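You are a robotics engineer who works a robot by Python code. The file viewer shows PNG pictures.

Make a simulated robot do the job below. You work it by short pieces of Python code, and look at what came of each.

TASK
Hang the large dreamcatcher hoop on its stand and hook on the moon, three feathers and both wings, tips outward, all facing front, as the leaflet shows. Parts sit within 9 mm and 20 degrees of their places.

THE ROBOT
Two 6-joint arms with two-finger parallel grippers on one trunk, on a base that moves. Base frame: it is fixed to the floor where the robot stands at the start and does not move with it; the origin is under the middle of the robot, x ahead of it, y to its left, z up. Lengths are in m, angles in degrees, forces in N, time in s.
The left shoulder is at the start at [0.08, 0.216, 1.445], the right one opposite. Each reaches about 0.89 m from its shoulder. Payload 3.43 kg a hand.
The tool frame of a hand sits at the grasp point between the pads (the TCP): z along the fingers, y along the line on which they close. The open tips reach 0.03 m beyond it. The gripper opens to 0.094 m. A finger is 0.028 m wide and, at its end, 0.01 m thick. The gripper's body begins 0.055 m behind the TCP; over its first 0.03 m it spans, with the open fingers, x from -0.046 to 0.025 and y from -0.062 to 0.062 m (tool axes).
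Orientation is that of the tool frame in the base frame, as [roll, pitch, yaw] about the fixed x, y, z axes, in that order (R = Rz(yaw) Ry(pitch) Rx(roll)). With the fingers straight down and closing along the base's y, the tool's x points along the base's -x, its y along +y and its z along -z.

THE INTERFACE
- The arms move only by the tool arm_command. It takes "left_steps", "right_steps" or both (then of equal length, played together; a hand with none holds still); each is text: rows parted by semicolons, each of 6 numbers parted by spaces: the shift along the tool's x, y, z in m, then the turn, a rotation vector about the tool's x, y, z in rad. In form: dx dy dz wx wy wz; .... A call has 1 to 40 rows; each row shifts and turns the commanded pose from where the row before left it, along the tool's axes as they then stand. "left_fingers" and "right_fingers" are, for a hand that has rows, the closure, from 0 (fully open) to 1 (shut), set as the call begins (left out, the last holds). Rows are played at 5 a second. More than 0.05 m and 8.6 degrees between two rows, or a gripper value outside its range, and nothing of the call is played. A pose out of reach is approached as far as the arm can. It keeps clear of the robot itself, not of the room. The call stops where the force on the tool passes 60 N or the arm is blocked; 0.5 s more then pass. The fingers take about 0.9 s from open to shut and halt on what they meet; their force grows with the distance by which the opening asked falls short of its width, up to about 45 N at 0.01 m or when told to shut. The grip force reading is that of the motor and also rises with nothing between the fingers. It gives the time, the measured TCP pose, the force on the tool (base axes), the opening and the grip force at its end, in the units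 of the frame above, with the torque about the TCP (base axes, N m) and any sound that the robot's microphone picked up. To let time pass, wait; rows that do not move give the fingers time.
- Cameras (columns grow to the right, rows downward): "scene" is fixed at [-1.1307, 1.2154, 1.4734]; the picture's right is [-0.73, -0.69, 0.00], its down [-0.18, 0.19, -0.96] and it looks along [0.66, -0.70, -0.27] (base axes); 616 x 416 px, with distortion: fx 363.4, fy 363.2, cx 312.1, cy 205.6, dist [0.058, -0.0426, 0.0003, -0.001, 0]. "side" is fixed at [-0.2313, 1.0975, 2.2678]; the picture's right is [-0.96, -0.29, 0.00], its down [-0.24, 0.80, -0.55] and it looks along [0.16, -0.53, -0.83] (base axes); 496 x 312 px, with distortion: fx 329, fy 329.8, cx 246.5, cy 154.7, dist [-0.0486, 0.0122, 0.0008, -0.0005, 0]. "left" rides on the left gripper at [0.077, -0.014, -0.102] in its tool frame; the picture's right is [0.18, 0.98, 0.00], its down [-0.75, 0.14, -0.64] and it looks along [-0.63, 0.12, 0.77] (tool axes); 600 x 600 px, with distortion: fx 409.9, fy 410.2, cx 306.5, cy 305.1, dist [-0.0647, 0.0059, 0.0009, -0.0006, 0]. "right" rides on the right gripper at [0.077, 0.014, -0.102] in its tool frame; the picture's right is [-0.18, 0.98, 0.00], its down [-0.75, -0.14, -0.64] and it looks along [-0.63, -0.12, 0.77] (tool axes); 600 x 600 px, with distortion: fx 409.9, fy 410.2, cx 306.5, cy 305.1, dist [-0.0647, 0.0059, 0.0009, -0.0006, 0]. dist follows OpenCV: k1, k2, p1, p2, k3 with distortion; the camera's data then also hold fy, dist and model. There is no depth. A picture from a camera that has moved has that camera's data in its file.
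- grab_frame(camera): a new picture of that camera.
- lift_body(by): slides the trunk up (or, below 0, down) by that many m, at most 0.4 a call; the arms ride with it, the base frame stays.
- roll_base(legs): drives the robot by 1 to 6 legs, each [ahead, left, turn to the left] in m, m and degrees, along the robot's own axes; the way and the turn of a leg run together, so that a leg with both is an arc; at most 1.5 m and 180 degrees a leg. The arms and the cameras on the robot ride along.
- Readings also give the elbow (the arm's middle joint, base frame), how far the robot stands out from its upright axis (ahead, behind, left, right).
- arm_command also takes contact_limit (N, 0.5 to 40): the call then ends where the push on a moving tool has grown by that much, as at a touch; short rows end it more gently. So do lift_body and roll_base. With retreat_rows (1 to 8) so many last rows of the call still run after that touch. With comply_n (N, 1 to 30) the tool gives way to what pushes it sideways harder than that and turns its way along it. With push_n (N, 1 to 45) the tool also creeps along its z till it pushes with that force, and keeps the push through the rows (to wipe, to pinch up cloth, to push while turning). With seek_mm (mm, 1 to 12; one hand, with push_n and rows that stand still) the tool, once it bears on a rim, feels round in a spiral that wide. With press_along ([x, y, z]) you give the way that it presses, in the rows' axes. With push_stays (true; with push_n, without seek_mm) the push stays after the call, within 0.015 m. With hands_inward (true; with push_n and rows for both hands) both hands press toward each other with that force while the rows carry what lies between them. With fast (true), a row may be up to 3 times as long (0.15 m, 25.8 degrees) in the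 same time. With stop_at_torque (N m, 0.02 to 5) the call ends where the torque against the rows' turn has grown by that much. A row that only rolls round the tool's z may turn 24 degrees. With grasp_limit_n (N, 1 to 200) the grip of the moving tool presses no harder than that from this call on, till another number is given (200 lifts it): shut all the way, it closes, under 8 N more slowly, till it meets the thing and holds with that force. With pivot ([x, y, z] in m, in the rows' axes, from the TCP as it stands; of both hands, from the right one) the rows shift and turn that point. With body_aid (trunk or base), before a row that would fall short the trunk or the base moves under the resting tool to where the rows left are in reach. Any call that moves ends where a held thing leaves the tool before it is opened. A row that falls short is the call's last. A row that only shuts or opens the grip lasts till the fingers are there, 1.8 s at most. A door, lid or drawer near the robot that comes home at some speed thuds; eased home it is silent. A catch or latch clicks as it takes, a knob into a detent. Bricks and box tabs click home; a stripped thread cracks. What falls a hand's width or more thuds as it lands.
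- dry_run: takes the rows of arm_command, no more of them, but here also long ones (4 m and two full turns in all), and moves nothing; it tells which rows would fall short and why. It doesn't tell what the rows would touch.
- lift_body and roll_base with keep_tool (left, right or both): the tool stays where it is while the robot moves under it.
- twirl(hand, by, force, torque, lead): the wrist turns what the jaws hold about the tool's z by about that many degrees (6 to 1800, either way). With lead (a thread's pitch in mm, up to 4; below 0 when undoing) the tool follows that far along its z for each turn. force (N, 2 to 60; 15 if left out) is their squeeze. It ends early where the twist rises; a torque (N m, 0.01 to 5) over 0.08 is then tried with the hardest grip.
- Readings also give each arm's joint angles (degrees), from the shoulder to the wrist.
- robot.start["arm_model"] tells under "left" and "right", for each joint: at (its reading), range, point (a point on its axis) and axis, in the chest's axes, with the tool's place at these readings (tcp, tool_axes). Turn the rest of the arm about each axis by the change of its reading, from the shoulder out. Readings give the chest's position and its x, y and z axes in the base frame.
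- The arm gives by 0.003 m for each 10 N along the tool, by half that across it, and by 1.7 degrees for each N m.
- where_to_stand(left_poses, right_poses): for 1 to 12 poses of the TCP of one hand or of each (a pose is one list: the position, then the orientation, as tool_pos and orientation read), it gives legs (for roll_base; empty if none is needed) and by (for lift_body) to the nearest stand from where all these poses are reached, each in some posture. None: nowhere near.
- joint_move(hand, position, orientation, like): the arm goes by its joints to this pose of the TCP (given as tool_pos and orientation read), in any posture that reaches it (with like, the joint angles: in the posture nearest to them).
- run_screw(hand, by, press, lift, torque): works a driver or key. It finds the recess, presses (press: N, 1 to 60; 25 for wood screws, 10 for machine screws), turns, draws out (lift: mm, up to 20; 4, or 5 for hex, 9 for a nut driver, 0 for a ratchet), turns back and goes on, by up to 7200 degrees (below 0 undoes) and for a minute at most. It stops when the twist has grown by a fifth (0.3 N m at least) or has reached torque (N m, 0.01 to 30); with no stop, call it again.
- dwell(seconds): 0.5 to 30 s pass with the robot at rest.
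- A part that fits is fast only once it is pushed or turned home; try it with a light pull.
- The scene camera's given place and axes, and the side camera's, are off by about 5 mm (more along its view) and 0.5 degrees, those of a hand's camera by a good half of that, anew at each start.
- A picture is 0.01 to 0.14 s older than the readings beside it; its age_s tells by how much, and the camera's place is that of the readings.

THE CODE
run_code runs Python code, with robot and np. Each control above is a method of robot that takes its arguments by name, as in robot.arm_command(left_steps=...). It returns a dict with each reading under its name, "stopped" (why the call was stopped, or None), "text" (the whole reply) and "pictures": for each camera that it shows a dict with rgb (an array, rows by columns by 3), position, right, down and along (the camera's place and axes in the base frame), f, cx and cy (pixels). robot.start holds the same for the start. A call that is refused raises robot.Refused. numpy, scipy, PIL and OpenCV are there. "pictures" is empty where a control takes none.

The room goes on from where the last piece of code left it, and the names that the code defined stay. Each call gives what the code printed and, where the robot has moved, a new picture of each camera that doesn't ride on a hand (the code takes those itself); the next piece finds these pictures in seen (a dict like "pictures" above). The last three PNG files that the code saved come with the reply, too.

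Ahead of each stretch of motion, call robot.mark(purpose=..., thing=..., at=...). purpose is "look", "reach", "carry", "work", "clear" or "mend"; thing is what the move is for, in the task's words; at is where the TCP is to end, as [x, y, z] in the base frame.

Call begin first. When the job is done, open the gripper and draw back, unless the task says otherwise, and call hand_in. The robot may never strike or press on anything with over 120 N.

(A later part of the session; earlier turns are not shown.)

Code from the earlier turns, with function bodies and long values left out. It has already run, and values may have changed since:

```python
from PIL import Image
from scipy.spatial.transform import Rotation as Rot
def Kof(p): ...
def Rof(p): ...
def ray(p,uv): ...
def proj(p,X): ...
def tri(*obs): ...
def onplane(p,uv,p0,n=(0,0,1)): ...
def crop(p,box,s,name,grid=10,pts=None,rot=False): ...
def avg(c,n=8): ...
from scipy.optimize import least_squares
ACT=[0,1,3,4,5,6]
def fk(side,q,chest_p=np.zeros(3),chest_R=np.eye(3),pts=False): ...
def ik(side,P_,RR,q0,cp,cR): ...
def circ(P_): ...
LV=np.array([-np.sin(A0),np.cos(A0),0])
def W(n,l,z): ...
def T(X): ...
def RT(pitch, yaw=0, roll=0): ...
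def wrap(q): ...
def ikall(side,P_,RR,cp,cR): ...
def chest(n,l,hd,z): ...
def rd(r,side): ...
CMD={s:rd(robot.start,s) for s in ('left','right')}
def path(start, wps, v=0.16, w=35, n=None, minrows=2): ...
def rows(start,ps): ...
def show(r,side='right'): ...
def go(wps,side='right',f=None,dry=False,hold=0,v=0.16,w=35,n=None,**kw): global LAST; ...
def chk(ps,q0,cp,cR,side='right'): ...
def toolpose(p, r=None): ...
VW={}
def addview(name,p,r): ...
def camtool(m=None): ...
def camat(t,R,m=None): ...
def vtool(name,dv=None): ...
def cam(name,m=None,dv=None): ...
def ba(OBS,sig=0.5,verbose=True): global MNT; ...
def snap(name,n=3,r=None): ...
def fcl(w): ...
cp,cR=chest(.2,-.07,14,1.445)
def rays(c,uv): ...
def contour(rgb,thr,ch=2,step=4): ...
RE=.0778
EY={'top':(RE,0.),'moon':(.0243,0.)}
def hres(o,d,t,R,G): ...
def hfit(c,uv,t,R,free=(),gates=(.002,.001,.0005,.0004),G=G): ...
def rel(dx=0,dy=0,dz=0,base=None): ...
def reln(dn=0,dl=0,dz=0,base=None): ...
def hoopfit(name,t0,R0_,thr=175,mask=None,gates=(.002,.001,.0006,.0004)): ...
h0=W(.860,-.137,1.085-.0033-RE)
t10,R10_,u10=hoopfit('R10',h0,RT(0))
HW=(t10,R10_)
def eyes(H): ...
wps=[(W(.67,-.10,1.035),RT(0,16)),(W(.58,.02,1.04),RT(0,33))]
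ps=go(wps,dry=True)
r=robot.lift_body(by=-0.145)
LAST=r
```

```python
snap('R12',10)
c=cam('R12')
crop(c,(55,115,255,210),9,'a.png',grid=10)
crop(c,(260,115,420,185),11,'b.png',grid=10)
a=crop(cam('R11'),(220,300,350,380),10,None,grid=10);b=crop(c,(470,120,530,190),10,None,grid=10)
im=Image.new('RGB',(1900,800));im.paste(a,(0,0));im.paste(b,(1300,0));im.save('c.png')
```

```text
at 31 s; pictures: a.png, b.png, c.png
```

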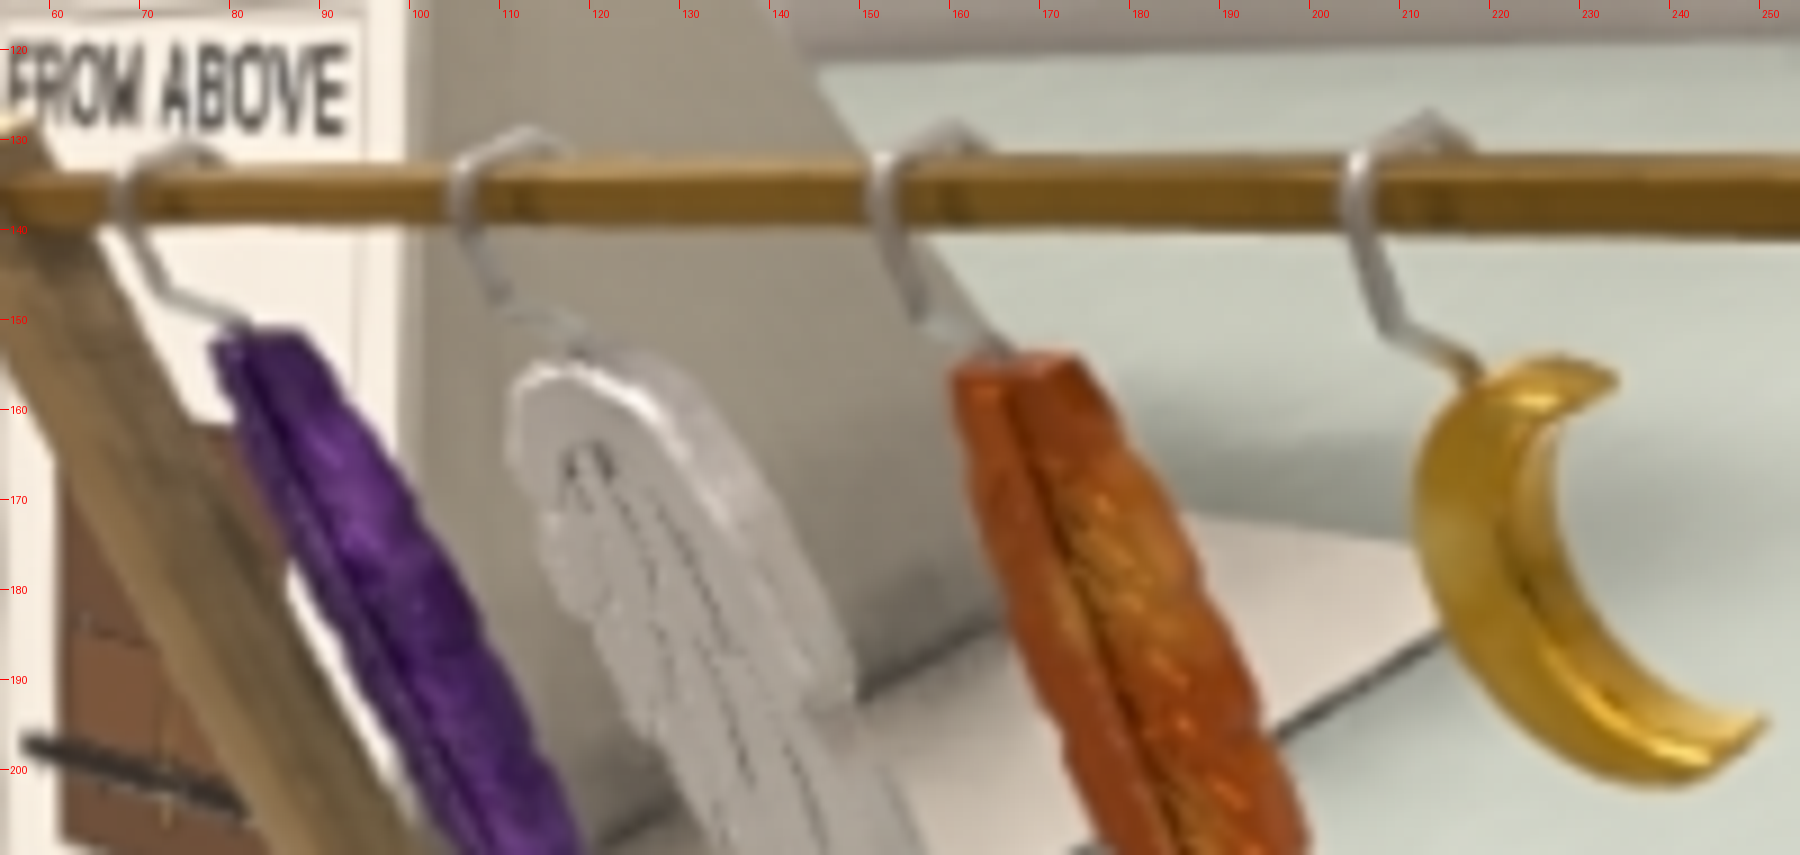

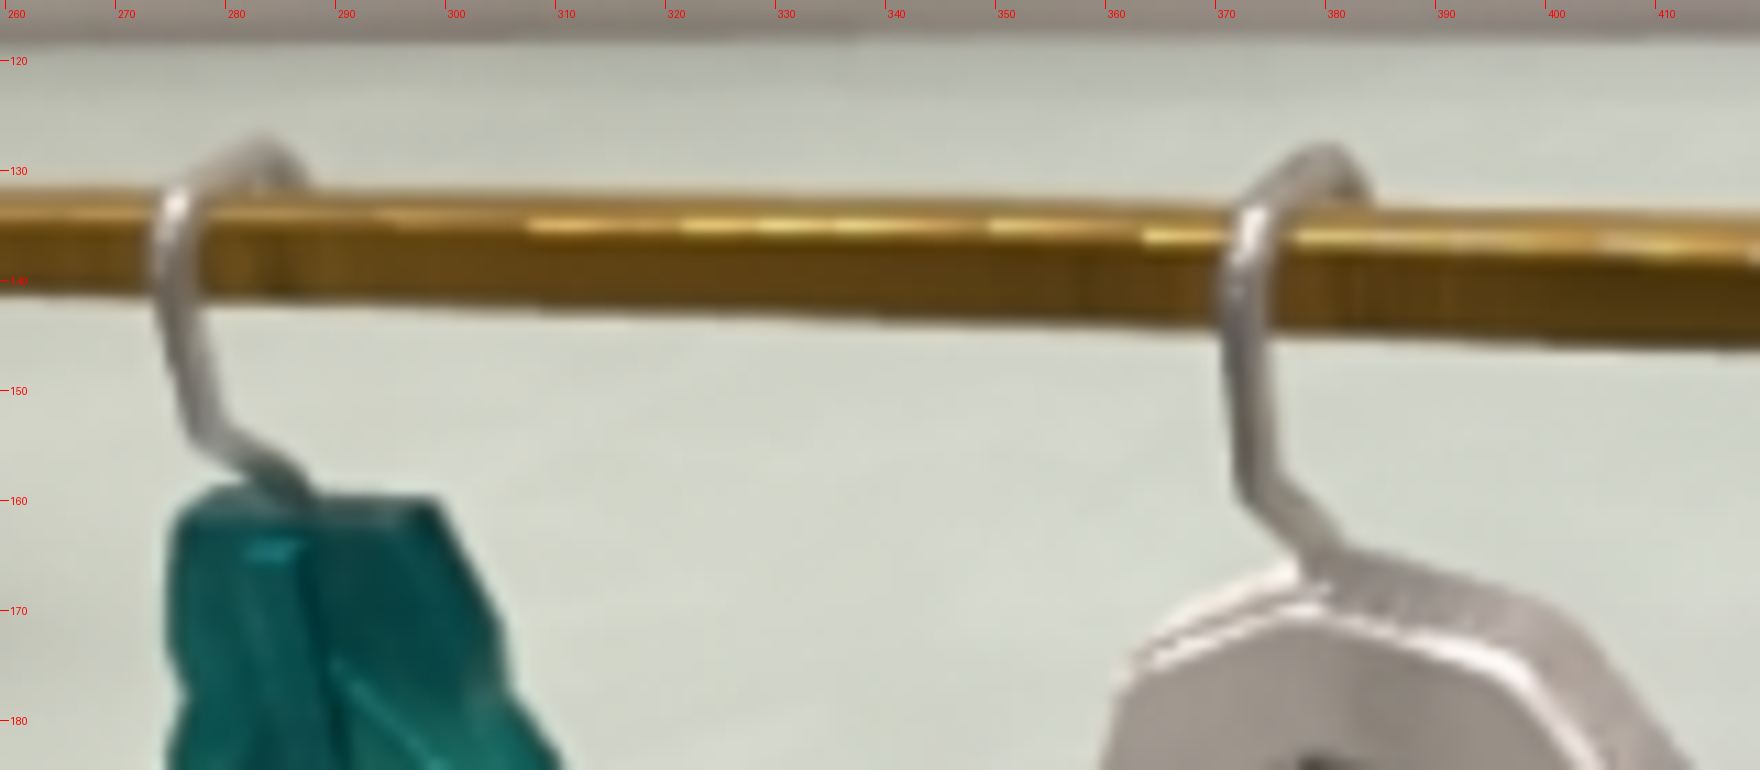

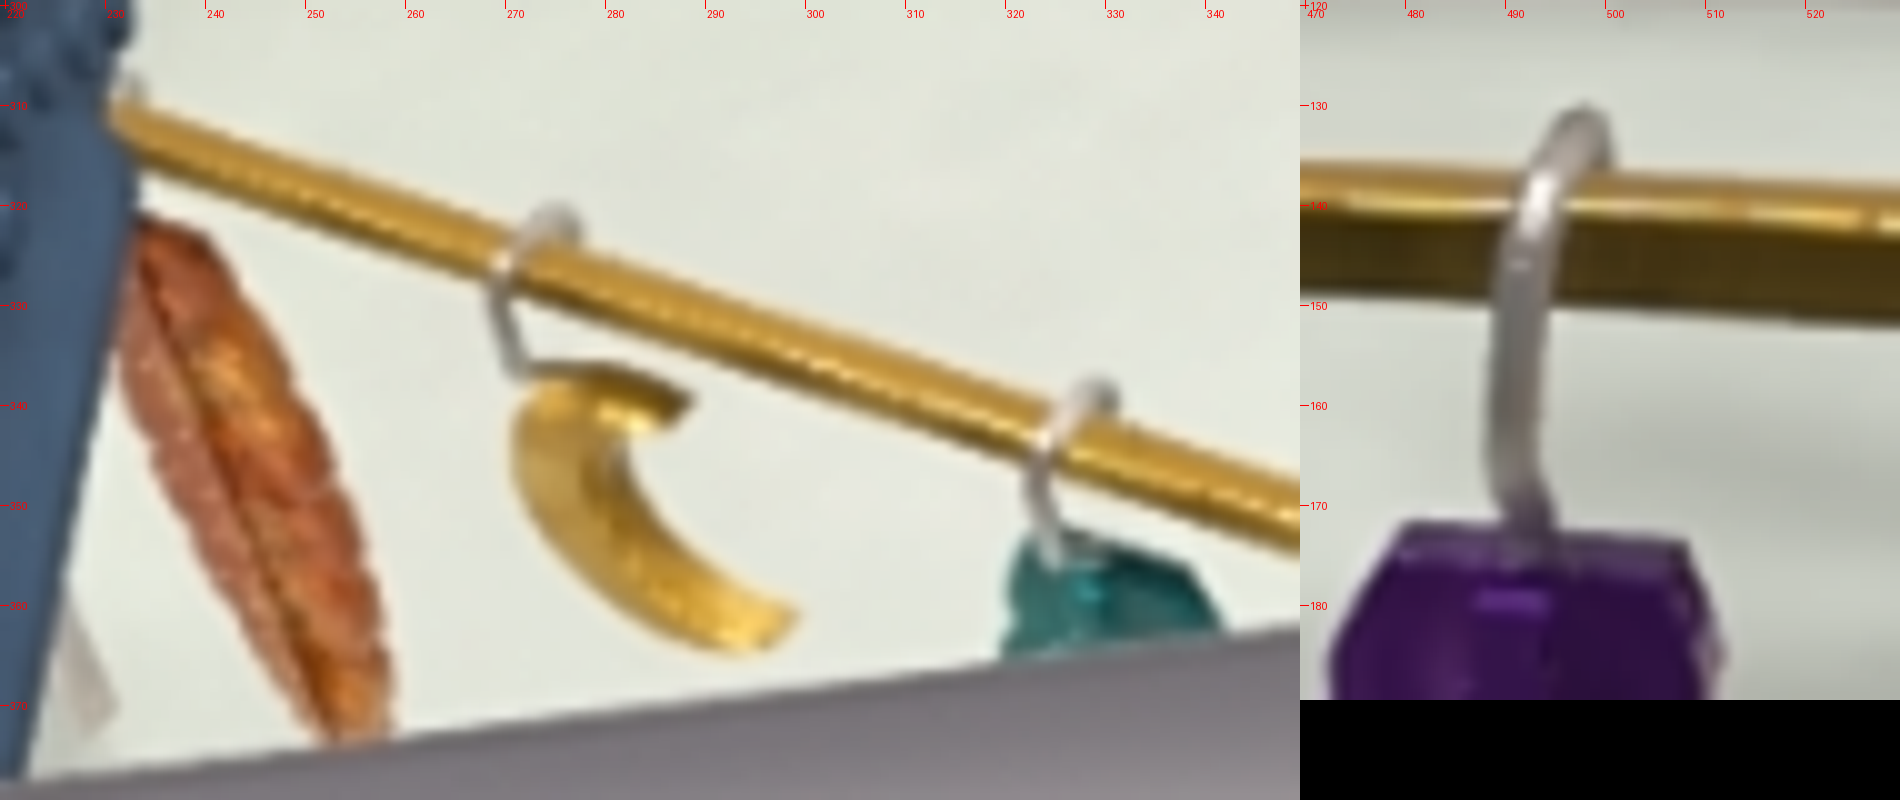

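```python
def barpts(name,xs,y0,y1):
    im=VW[name]['rgb'].astype(float);o=[]
    for x in xs:
        yc=np.interp(x,[xs[0],xs[-1]],[y0,y1]);ys=np.arange(int(yc)-13,int(yc)+14)
        col=im[ys,x-1:x+2].mean(1);s=col[:,0]-col[:,2];b=col[:,2]
        bg=np.median(np.r_[b[:3],b[-3:]]);w=np.clip((bg-b)/(bg-100),0,1);w[s<15]*=(w[s<15]>.1)
        o.append((x,(w*ys).sum()/w.sum(),w.sum()))
    return np.array(o)
b12=barpts('R12',[180,195,240,260,310,340,400,440,470,520,550],136,146);b11=barpts('R11',[250,260,290,300,310,340,350,360],319,355)
print(b12.round(1).T,b11.round(1).T)
def fitbar(obs):
    def f(x):
        p=W(x[0],.1,x[1]);d=W(x[2],1,x[3]);d/=np.linalg.norm(d);o=[]
        for v,uv in obs:
            c=cam(v);rr=rays(c,uv[:,:2]);nn=np.cross(rr,d);nn/=np.linalg.norm(nn,axis=1)[:,None];o.append(nn@(p-c['position'])*1e3)
        return np.r_[np.concatenate(o),x[3]*300]
    s=least_squares(f,[.66,.91,0,0],x_scale=1e-3,loss='soft_l1',f_scale=.3);print(s.x,s.fun.round(1));return s.x
BAR=fitbar([('R12',b12),('R11',b11)])
c=cam('R12');pn=W(BAR[0],.1,BAR[1]);nb=W(1,-BAR[2],0)
hk={'pL':[(82,152),(73,147),(68.3,138),(69,134.5),(75.5,131.3),(79,133)],
'orange':[(166,155),(157,149.5),(152.3,137),(153,133),(160.7,129.5),(164,132)],
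'moon':[(218,156.5),(209.3,151),(205,137),(205.7,132.7),(213.3,128.5),(217,132)],
'teal':[(287,159.5),(278.3,153.5),(275,139),(275.6,132.8),(283.3,128.5),(286,132)],
'wR':[(380,165.5),(373.7,159),(372.5,141),(373.3,135),(380.2,129.5),(382.5,133.5)]}
for k,v in hk.items():
    b=T(onplane(c,v[0],pn,nb));print(k,b,[((T(onplane(c,u,W(*b),LV))-[b[0],0,BAR[1]])[[0,2]]*1e3).round(1).tolist() for u in v])
for k,u in {'purpleR top':(492.5,173),'purpleR tip':(479,311),'teal tip':(318,307.5),'moon top horn':(233.5,157),'moon low horn':(250.5,195),'moon back':(215,173),'moon bottom':(240,200),'wingR tip':(373,306),'wingL top':(119,154),'wingL tip':(174,255),'pL tip':(123,230)}.items(): print(k,T(onplane(c,u,pn,nb)))
```

```text
[[180.  195.  240.  260.  310.  340.  400.  440.  470.  520.  550. ]
 [135.8 135.5 136.3 136.3 137.4 138.1 139.9 141.4 142.4 144.9 146.2]
 [  9.4   9.7  10.3  10.6  11.8  12.1  13.1  12.6  14.1  14.7  15.2]] [[250.  260.  290.  300.  310.  340.  350.  360. ]
 [318.8 322.1 332.2 335.2 338.4 351.3 354.1 359. ]
 [  7.3   7.6   8.1   7.9   8.   10.2   9.9  13.1]]
[ 0.6626  0.9125  0.0179 -0.001 ] [ 0.4  0.1  0.2  0.1  0.1  0.  -0.1 -0.1 -0.2 -0.2 -0.3 -0.  -0.2 -0.2 -0.5 -0.6  1.1  0.8  1.7 -0.3]
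pL [0.6659 0.2829 0.899 ] [[0.0, -13.5], [-4.7, -7.5], [-4.7, -0.5], [-2.9, 1.4], [2.9, 1.6], [4.9, -0.4]]
orange [0.664  0.1779 0.8997] [[-0.0, -12.8], [-4.7, -7.3], [-4.5, 0.4], [-2.9, 2.3], [3.3, 2.1], [4.9, -0.1]]
moon [0.6631 0.1308 0.9005] [[0.0, -12.0], [-4.8, -6.8], [-4.6, 0.8], [-3.2, 2.6], [3.0, 2.7], [4.8, 0.1]]
teal [0.6623 0.0816 0.9011] [[0.0, -11.4], [-5.5, -6.1], [-5.4, 0.9], [-4.0, 3.3], [2.3, 3.1], [3.8, 0.9]]
wR [0.6613 0.0309 0.9011] [[0.0, -11.4], [-5.3, -6.3], [-4.9, 1.2], [-3.8, 3.2], [2.9, 3.1], [4.8, 0.8]]
purpleR top [ 0.6605 -0.0157  0.9017]
purpleR tip [ 0.6605 -0.0159  0.8323]
teal tip [0.6623 0.0828 0.8028]
moon top horn [0.6629 0.1186 0.9007]
moon low horn [0.6628 0.114  0.8784]
moon back [0.6633 0.1379 0.8902]
moon bottom [0.663  0.1239 0.8742]
wingR tip [0.6615 0.0421 0.817 ]
wingL top [0.6649 0.2315 0.8988]
wingL tip [0.6647 0.2199 0.8152]
pL tip [0.6658 0.2816 0.8289]
at 31 s; pictures: none, as the robot has not moved
```

```python
robot.mark(purpose='reach',thing='moon',at=W(.638,.127,.891).tolist())
r=go([(W(.585,.095,.892),RT(0,8)),(W(.605,.127,.891),RT(0))],f=fcl(.040),v=.12)
snap('R13',8)
c=cam('R13')
crop(c,(0,0,600,400),2.5,'a.png',grid=20)
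crop(c,(220,110,340,230),9,'b.png',grid=10)
```

```text
t 31.7 stopped None right nlz [0.5812 0.0376 0.8937] cmd [0.605 0.127 0.891] dR [27.6   0.26  0.15] F [0.0, -0.3, 0.5] w 0.0406 gf 0.2 q [-62.4, -15.0, 0.0, 103.1, -93.3, -34.7, -86.1] chest [0.211, -0.0202, 1.302]
   ! right hand out of reach, approached as far as the arm can: row 2 (row 2: the arm would meet the robot's body; short by 0.003 m and 1.0 degrees)
at 32 s; pictures: scene, side, a.png, b.png
```

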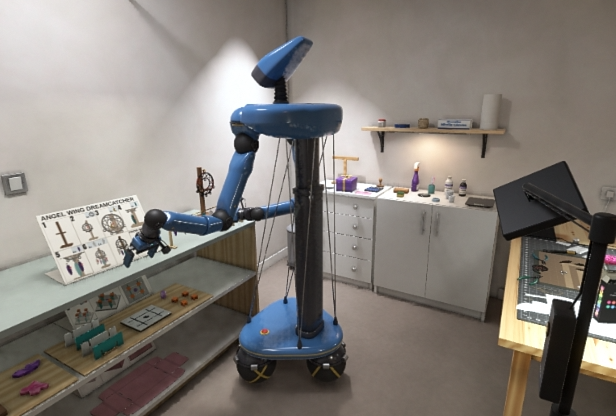

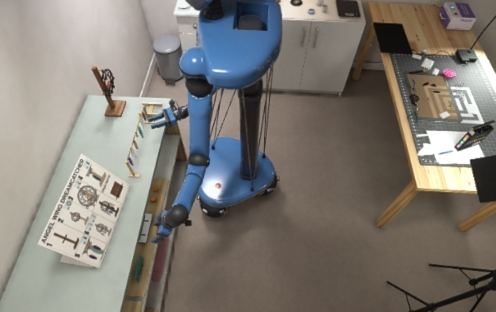

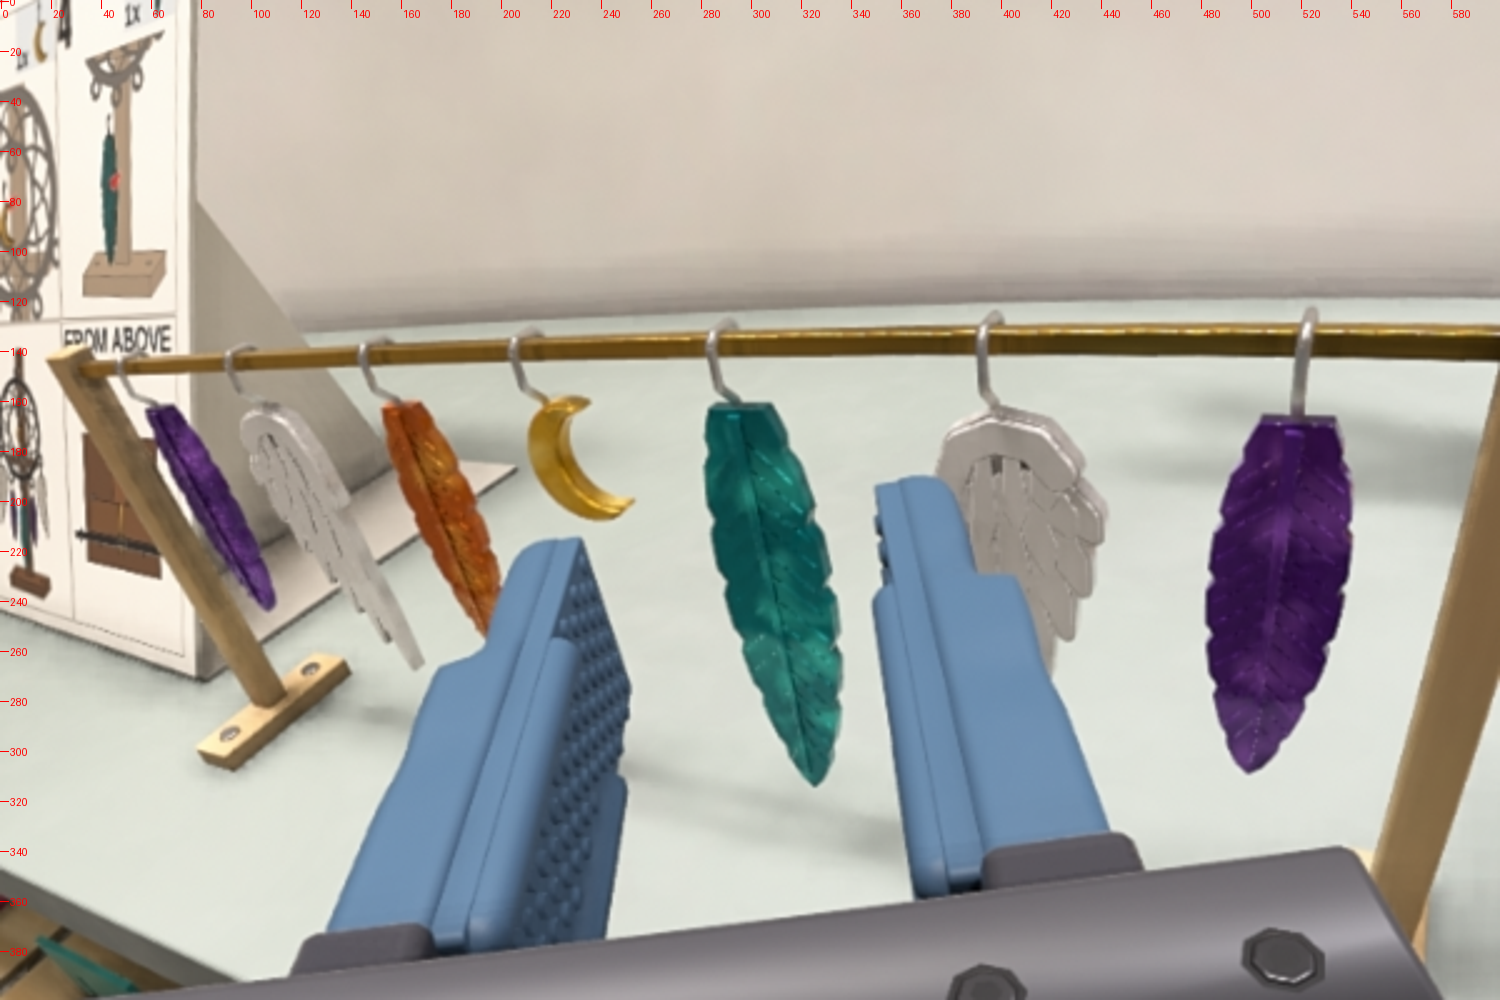

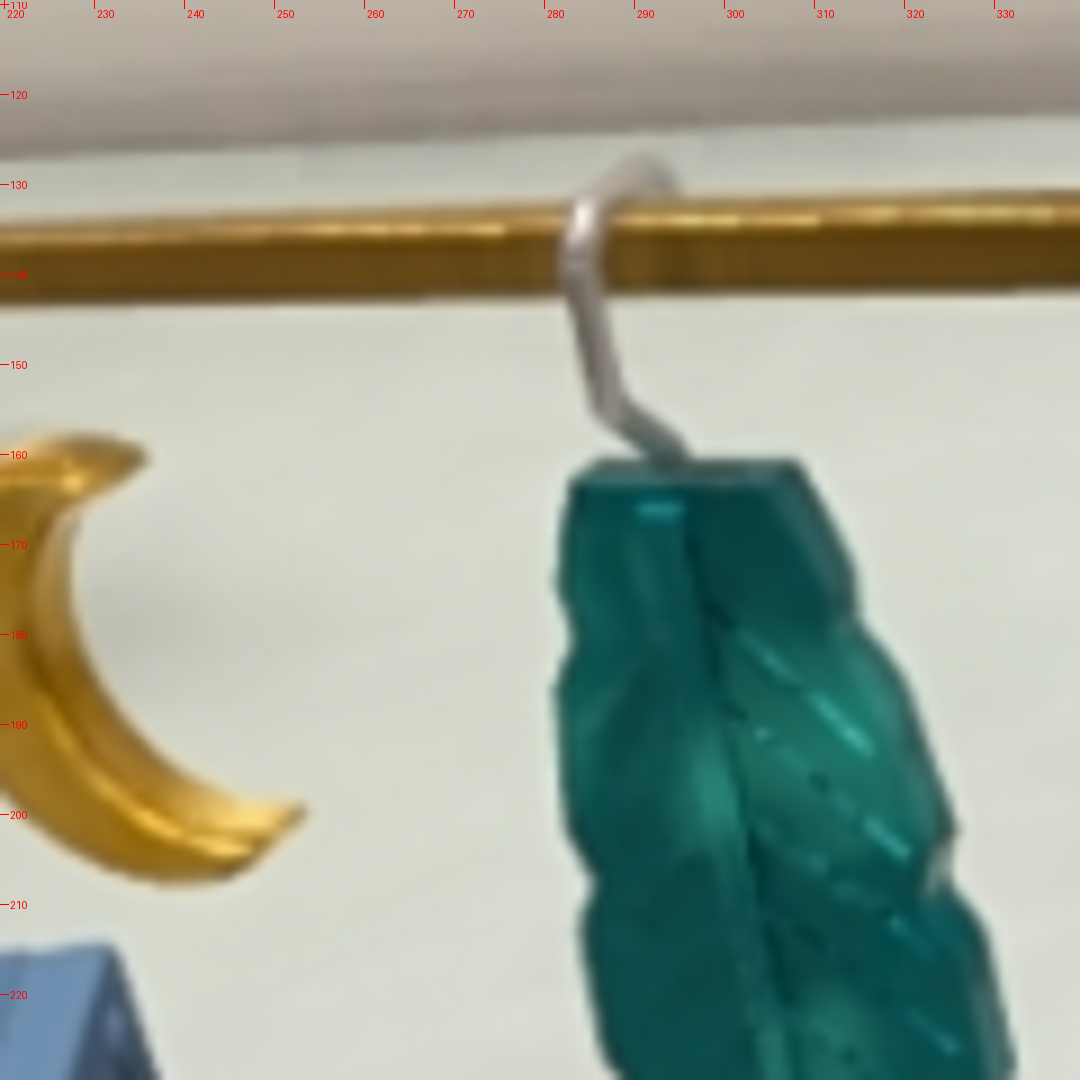

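```python
print(LAST['text'])
CMD['right']=rd(LAST,'right')
cp=np.array(LAST['chest position']);cR=np.array(LAST['chest axes']).T
def probe(p,R,pr=True):
    s=CMD['right'];t=robot.dry_run(right_steps=rows(s,[(p,R)]))['text']
    q,e=ik('right',p,R,LAST['right_joint angles'],cp,cR);pts=fk('right',q,cp,cR,True)[2]
    if pr: print(T(p),q[ACT].round(),'elbow',((pts[3]-cp)@cR).round(3),'wrist',((pts[5]-cp)@cR).round(3),t[:400])
    return t
for l in (-.016,.08,.127,.28):
    for n in (.61,.64):
        for pit in (0,25):
            probe(W(n,l,.885),RT(pit))
```

```text
time: 31.7
left_tool_pos: [0.2772, 0.7156, 0.9047]
left_orientation: [-180.0, 35.1, -166.2]
left_wrist_force: [-0.3, -0.2, 0.0]
left_moment: [0.02, 0.0, 0.0]
left_gripper_width: 0.0939
left_gripper_force: 0.0
left_joint angles: [84.9, 23.5, 0.0, 89.4, 36.5, -105.8, -72.6]
left_elbow: [0.2116, 0.3827, 0.9821]
right_tool_pos: [0.5548, 0.1771, 0.8937]
right_orientation: [-16.5, -89.7, -121.9]
right_wrist_force: [0.0, -0.3, 0.5]
right_moment: [0.01, 0.0, 0.0]
right_gripper_width: 0.0406
right_gripper_force: 0.2
right_joint angles: [-62.4, -15.0, 0.0, 103.1, -93.3, -34.7, -86.1]
right_elbow: [0.3252, -0.2689, 0.9403]
right hand out of reach, approached as far as the arm can: row 2 (row 2: the arm would meet the robot's body; short by 0.003 m and 1.0 degrees)
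right joints allow a turn about the tool's z of: [260.0, -80.0]
trunk travel left (down, up): [-0.632, 0.208]
robot x, y, heading: [0.2124, -0.015, 14.0]
stands out: [0.422, 0.399, 0.761, 0.334]
chest position: [0.211, -0.0202, 1.302]
chest axes: [[0.9707, 0.2402, -0.0002], [-0.2402, 0.9707, -0.0004], [0.0001, 0.0004, 1.0]]
[ 0.61  -0.016  0.885] [-65.  -8.  96. -91. -65. -87.] elbow [ 0.073 -0.231 -0.364] wrist [ 0.205  0.055 -0.417] right hand would fall short: row 1 (row 1: the arm would meet the robot's body; short by 0.06 m and 27.0 degrees; no clear posture reaches the last pose from here; it does with the base 0.0 m ahead and 0.1 to the left; it does with the tool turned by [0.0, 0.0, 15.0] degrees about the base axes; with body_aid the robot looks for a place from which the rows are in reach)
[ 0.61  -0.016  0.885] [ -62.   -8.  110.  -58.  -71. -115.] elbow [ 0.075 -0.225 -0.364] wrist [ 0.224  0.055 -0.33 ] right hand would fall short: row 1 (row 1: the arm would meet the robot's body; short by 0.06 m and 37.0 degrees; no clear posture reaches the last pose from here; it does with the base 0.0 m ahead and 0.1 to the left; it does with the tool turned by [6.0, 2.0, 14.0] degrees about the base axes; with body_aid the robot looks for a place from which the rows are in reach)
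[ 0.64  -0.016  0.885] [-60.  -6.  93. -92. -60. -87.] elbow [ 0.078 -0.218 -0.364] wrist [ 0.235  0.055 -0.417] every row is in reach
[ 0.64  -0.016  0.885] [ -57.   -5.  108.  -56.  -67. -117.] elbow [ 0.082 -0.212 -0.364] wrist [ 0.254  0.055 -0.33 ] every row is in reach
[0.61  0.08  0.885] [-71.   6.  80. -91. -71. -85.] elbow [ 0.104 -0.146 -0.357] wrist [ 0.205  0.151 -0.417] right hand would fall short: row 1 (row 1: the arm would meet the robot's body; short by 0.052 m and 28.0 degrees; no clear posture reaches the last pose from here; it does with the base -0.071 m ahead and 0.071 to the left; it does with the tool turned by [0.0, 0.0, 30.0] degrees about the base axes; with body_aid the robot looks for a place from which the rows are in reach)
[0.61  0.08  0.885] [ -69.    6.   95.  -60.  -76. -110.] elbow [ 0.107 -0.145 -0.356] wrist [ 0.224  0.151 -0.33 ] right hand would fall short: row 1 (row 1: the arm would meet the robot's body; short by 0.051 m and 37.0 degrees; no clear posture reaches the last pose from here; it does with the base -0.071 m ahead and 0.071 to the left; it does with the tool turned by [12.0, 3.0, 27.0] degrees about the base axes; with body_aid the robot looks for a place from which the rows are in reach)
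[0.64  0.08  0.885] [-67.   8.  78. -92. -67. -85.] elbow [ 0.113 -0.137 -0.354] wrist [ 0.235  0.151 -0.417] right hand would fall short: row 1 (row 1: the arm would meet the robot's body; short by 0.072 m and 27.0 degrees; no clear posture reaches the last pose from here; it does with the base 0.0 m ahead and 0.1 to the left; it does with the tool turned by [0.0, 0.0, 30.0] degrees about the base axes; with body_aid the robot looks for a place from which the rows are in reach)
[0.64  0.08  0.885] [ -65.    8.   93.  -59.  -72. -111.] elbow [ 0.117 -0.137 -0.353] wrist [ 0.254  0.151 -0.33 ] right hand would fall short: row 1 (row 1: the arm would meet the robot's body; short by 0.072 m and 37.0 degrees; no clear posture reaches the last pose from here; it does with the base 0.0 m ahead and 0.1 to the left; it does with the tool turned by [6.0, 2.0, 14.0] degrees about the base axes; with body_aid the robot looks for a place from which the rows are in reach)
[0.61  0.127 0.885] [-73.  14.  70. -92. -73. -83.] elbow [ 0.115 -0.1   -0.343] wrist [ 0.205  0.198 -0.417] right hand would fall short: row 1 (row 1: the arm would meet the robot's body; short by 0.094 m and 28.0 degrees; no clear posture reaches the last pose from here; it does with the base 0.0 m ahead and 0.2 to the left; with body_aid the robot looks for a place from which the rows are in reach)
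[0.61  0.127 0.885] [ -71.   13.   86.  -61.  -77. -107.] elbow [ 0.119 -0.103 -0.344] wrist [ 0.224  0.198 -0.33 ] right hand would fall short: row 1 (row 1: the arm would meet the robot's body; short by 0.094 m and 37.0 degrees; no clear posture reaches the last pose from here; it does with the base 0.0 m ahead and 0.2 to the left; with body_aid the robot looks for a place from which the rows are in reach)
[0.64  0.127 0.885] [-69.  15.  67. -93. -70. -82.] elbow [ 0.126 -0.092 -0.339] wrist [ 0.235  0.198 -0.417] right hand would fall short: row 1 (row 1: the arm would meet the robot's body; short by 0.106 m and 28.0 degrees; no clear posture reaches the last pose from here; it does with the base -0.071 m ahead and 0.071 to the left; with body_aid the robot looks for a place from which the rows are in reach)
[0.64  0.127 0.885] [ -67.   15.   83.  -61.  -73. -108.] elbow [ 0.13  -0.096 -0.34 ] wrist [ 0.254  0.198 -0.33 ] right hand would fall short: row 1 (row 1: the arm would meet the robot's body; short by 0.106 m and 37.0 degrees; no clear posture reaches the last pose from here; it does with the base -0.071 m ahead and 0.071 to the left; it does with the tool turned by [4.0, 23.0, 19.0] degrees about the base axes; with body_aid the robot looks for a place from which the rows are in reach)
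[0.61  0.28  0.885] [-77.  48.  12. -96. -74. -60.] elbow [ 0.145  0.073 -0.212] wrist [ 0.202  0.326 -0.399] right hand would fall short: row 1 (row 1: the arm would meet the robot's body; short by 0.244 m and 28.0 degrees; no clear posture reaches the last pose from here; it does with the base -0.212 m ahead and 0.212 to the left and the trunk moved by -0.15; with body_aid the robot looks for a place from which the rows are in reach)
[0.61  0.28  0.885] [-76.  45.  34. -67. -72. -86.] elbow [ 0.149  0.056 -0.232] wrist [ 0.224  0.351 -0.33 ] right hand would fall short: row 1 (row 1: the arm would meet the robot's body; short by 0.244 m and 37.0 degrees; no clear posture reaches the last pose from here; it does with the base -0.141 m ahead and 0.141 to the left; with body_aid the robot looks for a place from which the rows are in reach)
[0.64  0.28  0.885] [-74.  49.  12. -97. -71. -61.] elbow [ 0.16  0.07 -0.21] wrist [ 0.231  0.322 -0.395] right hand would fall short: row 1 (row 1: the arm would meet the robot's body; short by 0.248 m and 27.0 degrees; no clear posture reaches the last pose from here; it does with the base -0.141 m ahead and 0.141 to the left and the trunk moved by -0.15; with body_aid the robot looks for a place from which the rows are in reach)
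[0.64  0.28  0.885] [-73.  48.  26. -69. -68. -83.] elbow [ 0.167  0.067 -0.212] wrist [ 0.254  0.351 -0.33 ] right hand would fall short: row 1 (row 1: the arm would meet the robot's body; short by 0.248 m and 37.0 degrees; no clear posture reaches the last pose from here; it does with the base -0.141 m ahead and 0.141 to the left; with body_aid the robot looks for a place from which the rows are in reach)
at 32 s; pictures: scene, side
```

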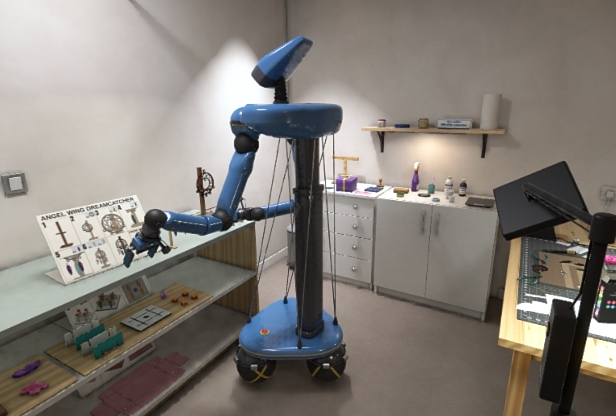

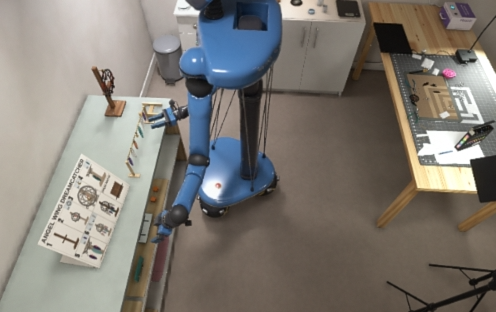

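```python
for q2,q4 in ((-10,100),(15,75),(45,35)):
    res=[]
    for q1 in (-52,-56,-59,-62,-66):
        p,R=fk('right',[q1,q2,0,q4,-80,-55,-95],cp,cR)
        t=robot.dry_run(right_steps=rows(CMD['right'],[(p,R)]))['text'];res.append((q1,'ok' if 'every row' in t else 'no'))
    print(q2,q4,res)
def poses2(pw=15):
    return {'moon pick':(W(.638,.127,.891),RT(0)),'moon pre':(W(.60,.127,.891),RT(0)),'moon put':(W(.835,-.14,1.0),RT(0)),
    'teal pick':(W(.61,.082,.875),RT(20)),'teal put':(W(.84,-.136,.885),RT(20)),
    'pR pick':(W(.61,-.016,.88),RT(pw)),'pR put':(W(.84,-.171,.90),RT(pw)),
    'pL pick':(W(.645,.283,.88),RT(25)),'pL pre':(W(.61,.283,.895),RT(25)),'pL put':(W(.84,-.10,.90),RT(25)),
    'wl pick':(W(.61,.031,.89),RT(22)),'wl put':(W(.84,-.067,.94),RT(22)),
    'wr pick':(W(.645,.2315,.885),RT(pw)),'wr put':(W(.84,-.207,.935),RT(pw))}
for sn,sl,h,z in ((.28,-.275,24,1.30),(.28,-.27,24,1.28),(.30,-.275,26,1.30),(.26,-.275,22,1.28)):
    hh=np.radians(h);bn=sn-(.08*np.cos(hh)+.216*np.sin(hh));bl=sl-(.08*np.sin(hh)-.216*np.cos(hh))
    c_p,c_R=chest(bn,bl,14+h,z);print((sn,sl,h,z),'base',round(bn,3),round(bl,3))
    for k,(p,R) in poses2(10).items():
        q,e=ik('right',p,R,[-30,10,0,80,-60,-50,-120],c_p,c_R);print('   ',k,q[ACT].round().astype(int).tolist(),round(e*1e3,1))
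```

```text
-10 100 [(-52, 'ok'), (-56, 'ok'), (-59, 'ok'), (-62, 'no'), (-66, 'no')]
15 75 [(-52, 'ok'), (-56, 'no'), (-59, 'no'), (-62, 'no'), (-66, 'no')]
45 35 [(-52, 'no'), (-56, 'no'), (-59, 'no'), (-62, 'no'), (-66, 'no')]
(0.28, -0.275, 24, 1.3) base 0.119 -0.11
    moon pick [-45, 13, 72, -92, -69, -85] 0.0
    moon pre [-50, 11, 75, -91, -74, -86] 0.0
    moon put [3, 4, 103, -52, -27, -131] 0.0
    teal pick [-45, 4, 93, -66, -73, -105] 0.0
    teal put [3, 6, 93, -35, -35, -143] 0.0
    pR pick [-40, -11, 103, -78, -65, -98] 0.0
    pR put [8, 3, 93, -45, -23, -134] 0.0
    pL pick [-48, 46, 32, -68, -69, -85] 0.0
    pL pre [-51, 41, 44, -66, -75, -91] 0.0
    pL put [-1, 9, 94, -32, -46, -145] 0.0
    wl pick [-41, -3, 105, -62, -73, -111] 0.0
    wl put [-5, 12, 96, -37, -49, -142] 0.0
    wr pick [-48, 33, 47, -83, -71, -82] 0.0
    wr put [13, 2, 101, -26, -25, -154] 0.0
(0.28, -0.27, 24, 1.28) base 0.119 -0.105
    moon pick [-45, 11, 78, -90, -69, -89] 0.0
    moon pre [-50, 9, 80, -90, -74, -90] 0.0
    moon put [4, 4, 107, -46, -29, -138] 0.0
    teal pick [-45, 4, 98, -65, -74, -108] 0.0
    teal put [4, 6, 97, -32, -38, -147] 0.0
    pR pick [-39, -11, 108, -76, -65, -102] 0.0
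    pR put [9, 2, 97, -39, -25, -141] 0.0
    pL pick [-48, 42, 43, -65, -71, -93] 0.0
    pL pre [-51, 38, 52, -64, -77, -96] 0.0
    pL put [0, 10, 97, -30, -48, -148] 0.0
    wl pick [-41, -3, 109, -61, -74, -115] 0.0
    wl put [-5, 12, 99, -35, -52, -145] 0.0
    wr pick [-48, 30, 55, -81, -71, -88] 0.0
    wr put [14, 2, 104, -21, -28, -159] 0.0
(0.3, -0.275, 26, 1.3) base 0.133 -0.116
    moon pick [-46, 12, 74, -91, -72, -85] 0.0
    moon pre [-51, 10, 76, -91, -77, -86] 0.0
    moon put [4, 1, 107, -53, -28, -130] 0.0
    teal pick [-46, 3, 94, -67, -76, -104] 0.0
    teal put [4, 3, 96, -36, -36, -142] 0.0
    pR pick [-41, -12, 104, -78, -68, -97] 0.0
    pR put [9, 0, 97, -46, -24, -133] 0.0
    pL pick [-48, 43, 36, -67, -71, -87] 0.0
    pL pre [-51, 39, 46, -65, -77, -91] 0.0
    pL put [0, 7, 98, -33, -47, -144] 0.0
    wl pick [-43, -4, 106, -63, -75, -110] 0.0
    wl put [-5, 9, 100, -38, -51, -141] 0.0
    wr pick [-48, 31, 49, -82, -73, -83] 0.0
    wr put [15, -2, 104, -27, -25, -153] 0.0
(0.26, -0.275, 22, 1.28) base 0.105 -0.105
    moon pick [-45, 14, 75, -91, -67, -88] 0.0
    moon pre [-49, 11, 78, -90, -71, -89] 0.0
    moon put [2, 7, 103, -47, -28, -137] 0.0
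    teal pick [-44, 5, 95, -65, -72, -109] 0.0
    teal put [2, 9, 92, -32, -37, -147] 0.0
    pR pick [-38, -9, 106, -75, -62, -103] 0.0
    pR put [7, 6, 93, -39, -24, -140] 0.0
    pL pick [-48, 46, 35, -67, -68, -90] 0.0
    pL pre [-52, 41, 47, -65, -74, -95] 0.0
    pL put [-2, 13, 93, -30, -47, -148] 0.0
    wl pick [-40, -1, 107, -60, -72, -116] 0.0
    wl put [-6, 15, 95, -34, -51, -145] 0.0
    wr pick [-48, 33, 50, -82, -69, -86] 0.0
    wr put [12, 5, 100, -22, -27, -158] 0.0
at 32 s; pictures: scene, side
```

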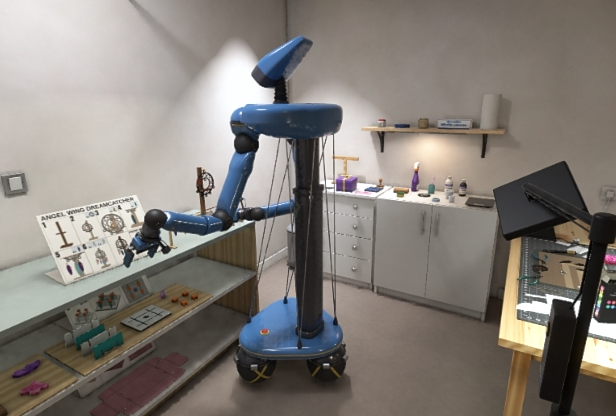

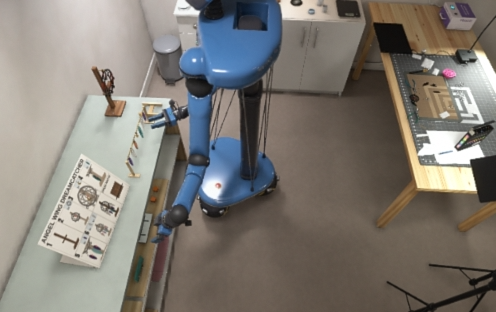

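```python
for q2,q4 in ((30,55),(45,35)):
    res=[]
    for q1 in (-35,-40,-43,-46,-49,-52):
        p,R=fk('right',[q1,q2,0,q4,-70,-70,-85],cp,cR)
        t=robot.dry_run(right_steps=rows(CMD['right'],[(p,R)]))['text'];res.append((q1,'ok' if 'every row' in t else 'no'))
    print(q2,q4,res,t[:200])
for sn,sl,h,z in ((.28,-.268,30,1.30),(.28,-.268,36,1.30)):
    hh=np.radians(h);bn=sn-(.08*np.cos(hh)+.216*np.sin(hh));bl=sl-(.08*np.sin(hh)-.216*np.cos(hh))
    c_p,c_R=chest(bn,bl,14+h,z);print((sn,sl,h,z),'base',round(bn,3),round(bl,3))
    for k,(p,R) in poses2(10).items():
        q,e=ik('right',p,R,[-30,10,0,80,-60,-50,-120],c_p,c_R)
        p2,R2_=cp+cR@c_R.T@(p-c_p),cR@c_R.T@R
        t=robot.dry_run(right_steps=rows(CMD['right'],[(p2,R2_)]))['text']
        print('   ',k,q[ACT].round().astype(int).tolist(),t[:150])
```

```text
30 55 [(-35, 'ok'), (-40, 'ok'), (-43, 'ok'), (-46, 'ok'), (-49, 'ok'), (-52, 'no')] right hand would fall short: row 1 (row 1: the arm would meet the robot's body; short by 0.166 m and 41.0 degrees; another posture of the arm reaches the last pose; with body_aid the robot looks for a
45 35 [(-35, 'ok'), (-40, 'ok'), (-43, 'ok'), (-46, 'ok'), (-49, 'no'), (-52, 'no')] right hand would fall short: row 1 (row 1: the arm would meet the robot's body; short by 0.21 m and 45.0 degrees; another posture of the arm reaches the last pose; with body_aid the robot looks for a 
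(0.28, -0.268, 30, 1.3) base 0.103 -0.121
    moon pick [-39, 12, 74, -92, -69, -85] every row is in reach
    moon pre [-44, 10, 77, -91, -74, -86] every row is in reach
    moon put [10, 3, 104, -51, -26, -132] every row is in reach
    teal pick [-39, 3, 94, -66, -73, -105] every row is in reach
    teal put [10, 5, 93, -34, -35, -144] every row is in reach
    pR pick [-33, -12, 104, -77, -64, -98] every row is in reach
    pR put [15, 2, 94, -43, -22, -136] every row is in reach
    pL pick [-42, 43, 37, -67, -69, -88] every row is in reach
    pL pre [-45, 39, 47, -65, -75, -93] every row is in reach
    pL put [6, 9, 95, -32, -45, -146] every row is in reach
    wl pick [-35, -4, 106, -62, -72, -112] every row is in reach
    wl put [2, 11, 97, -36, -49, -143] every row is in reach
    wr pick [-42, 31, 50, -83, -71, -84] every row is in reach
    wr put [20, 1, 101, -24, -24, -157] every row is in reach
(0.28, -0.268, 36, 1.3) base 0.088 -0.14
    moon pick [-33, 12, 74, -92, -69, -85] every row is in reach
    moon pre [-38, 10, 77, -91, -74, -86] every row is in reach
    moon put [16, 3, 104, -51, -26, -132] every row is in reach
    teal pick [-33, 3, 94, -66, -73, -105] every row is in reach
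    teal put [16, 5, 93, -34, -35, -144] every row is in reach
    pR pick [-27, -12, 104, -78, -64, -98] every row is in reach
    pR put [21, 2, 94, -44, -22, -136] every row is in reach
    pL pick [-36, 43, 37, -67, -69, -88] every row is in reach
    pL pre [-39, 39, 47, -65, -75, -93] every row is in reach
    pL put [12, 9, 95, -32, -45, -146] every row is in reach
    wl pick [-29, -4, 106, -62, -72, -112] every row is in reach
    wl put [8, 11, 97, -36, -49, -143] every row is in reach
    wr pick [-36, 31, 50, -83, -71, -84] every row is in reach
    wr put [26, 1, 101, -24, -24, -157] every row is in reach
at 32 s; pictures: scene, side
```

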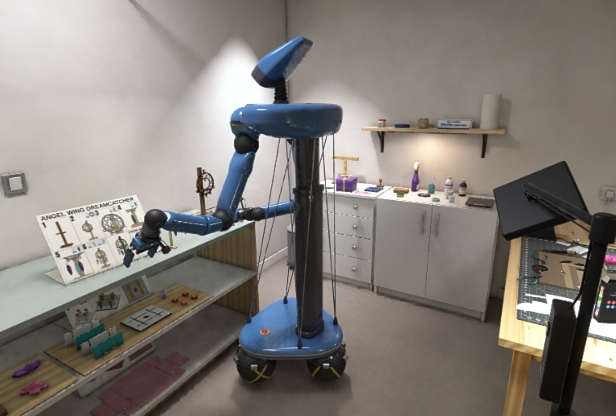

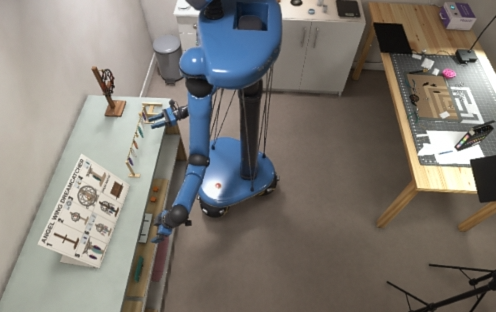

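```python
h=34;hh=np.radians(h);sn,sl=.28,-.268
bn=sn-(.08*np.cos(hh)+.216*np.sin(hh));bl=sl-(.08*np.sin(hh)-.216*np.cos(hh))
d=cR.T@(W(bn,bl,0)-np.r_[cp[:2],0]);th=hh
V=np.array([[np.sin(th)/th,-(1-np.cos(th))/th],[(1-np.cos(th))/th,np.sin(th)/th]]);leg=np.linalg.solve(V,d[:2]);print(d,leg)
robot.mark(purpose='reach',thing='moon',at=W(.638,.127,.891).tolist())
r=robot.roll_base(legs=[[float(leg[0]),float(leg[1]),h]],keep_tool='right');LAST=r
show(r);print(r['robot x, y, heading'],T(r['chest position']))
cp=np.array(LAST['chest position']);cR=np.array(LAST['chest axes']).T
CMD['right']=rd(r,'right');CMD['left']=rd(r,'left')
wps=[(W(.59,.10,.892),RT(0,7)),(W(.605,.127,.891),RT(0))]
ps=go(wps,dry=True,v=.12)
```

```text
[-0.1068 -0.0632 -0.    ] [-0.1224 -0.0296]
t 37.1 stopped None right nlz [0.5829 0.0388 0.8963] cmd [0.5812 0.0376 0.8937] dR [ 0.4  -0.27  0.01] F [0.7, 0.9, -0.6] w 0.0406 gf 0.0 q [-26.4, -17.6, 0.0, 105.4, -93.6, -32.7, -85.7] chest [0.1257, -0.1071, 1.3013]
[0.124, -0.11, 48.5] [ 0.0961 -0.1343  1.3013]
7 rows every row is in reach
at 37 s; pictures: scene, side
```

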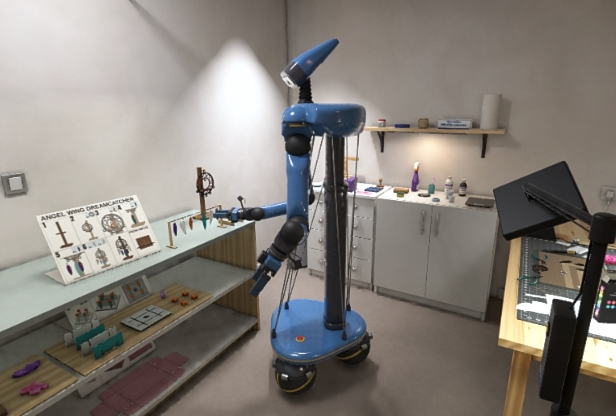

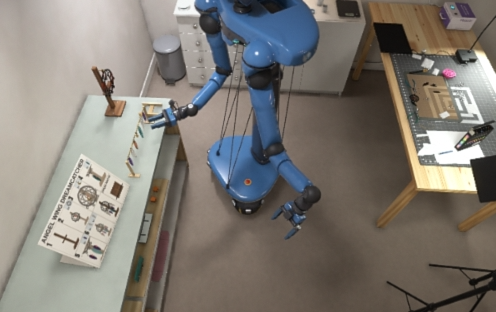

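```python
def go(wps,side='right',f=None,dry=False,hold=0,v=0.16,w=35,n=None,**kw):
    global LAST
    ps=path(CMD[side],wps,v,w,n); ps+= [ps[-1]]*hold
    a={side+'_steps':rows(CMD[side],ps)}
    t=robot.dry_run(**a)['text']
    if dry: print(len(ps),'rows',t);return ps
    if 'every row is in reach' not in t: raise RuntimeError(t)
    if f is not None: a[side+'_fingers']=f
    r=robot.arm_command(**a,**kw);LAST=r
    CMD[side]=ps[-1]
    show(r,side)
    if r['stopped'] or 'out of reach' in r['text']: CMD[side]=rd(r,side);print('CMD reset')
    return r
r=go(wps,v=.12)
snap('R14',8)
c=cam('R14')
crop(c,(0,0,600,400),2.5,'a.png',grid=20)
crop(c,(215,105,335,225),9,'b.png',grid=10)
```

```text
t 39.0 stopped None right nlz [0.6033 0.1264 0.8911] cmd [0.605 0.127 0.891] dR [ 0.1  -0.19  0.05] F [0.6, -0.1, -0.1] w 0.0406 gf 0.1 q [-39.3, 9.6, 0.0, 76.4, -91.0, -73.5, -85.9] chest [0.1237, -0.107, 1.3019]
at 39 s; pictures: scene, side, a.png, b.png
```

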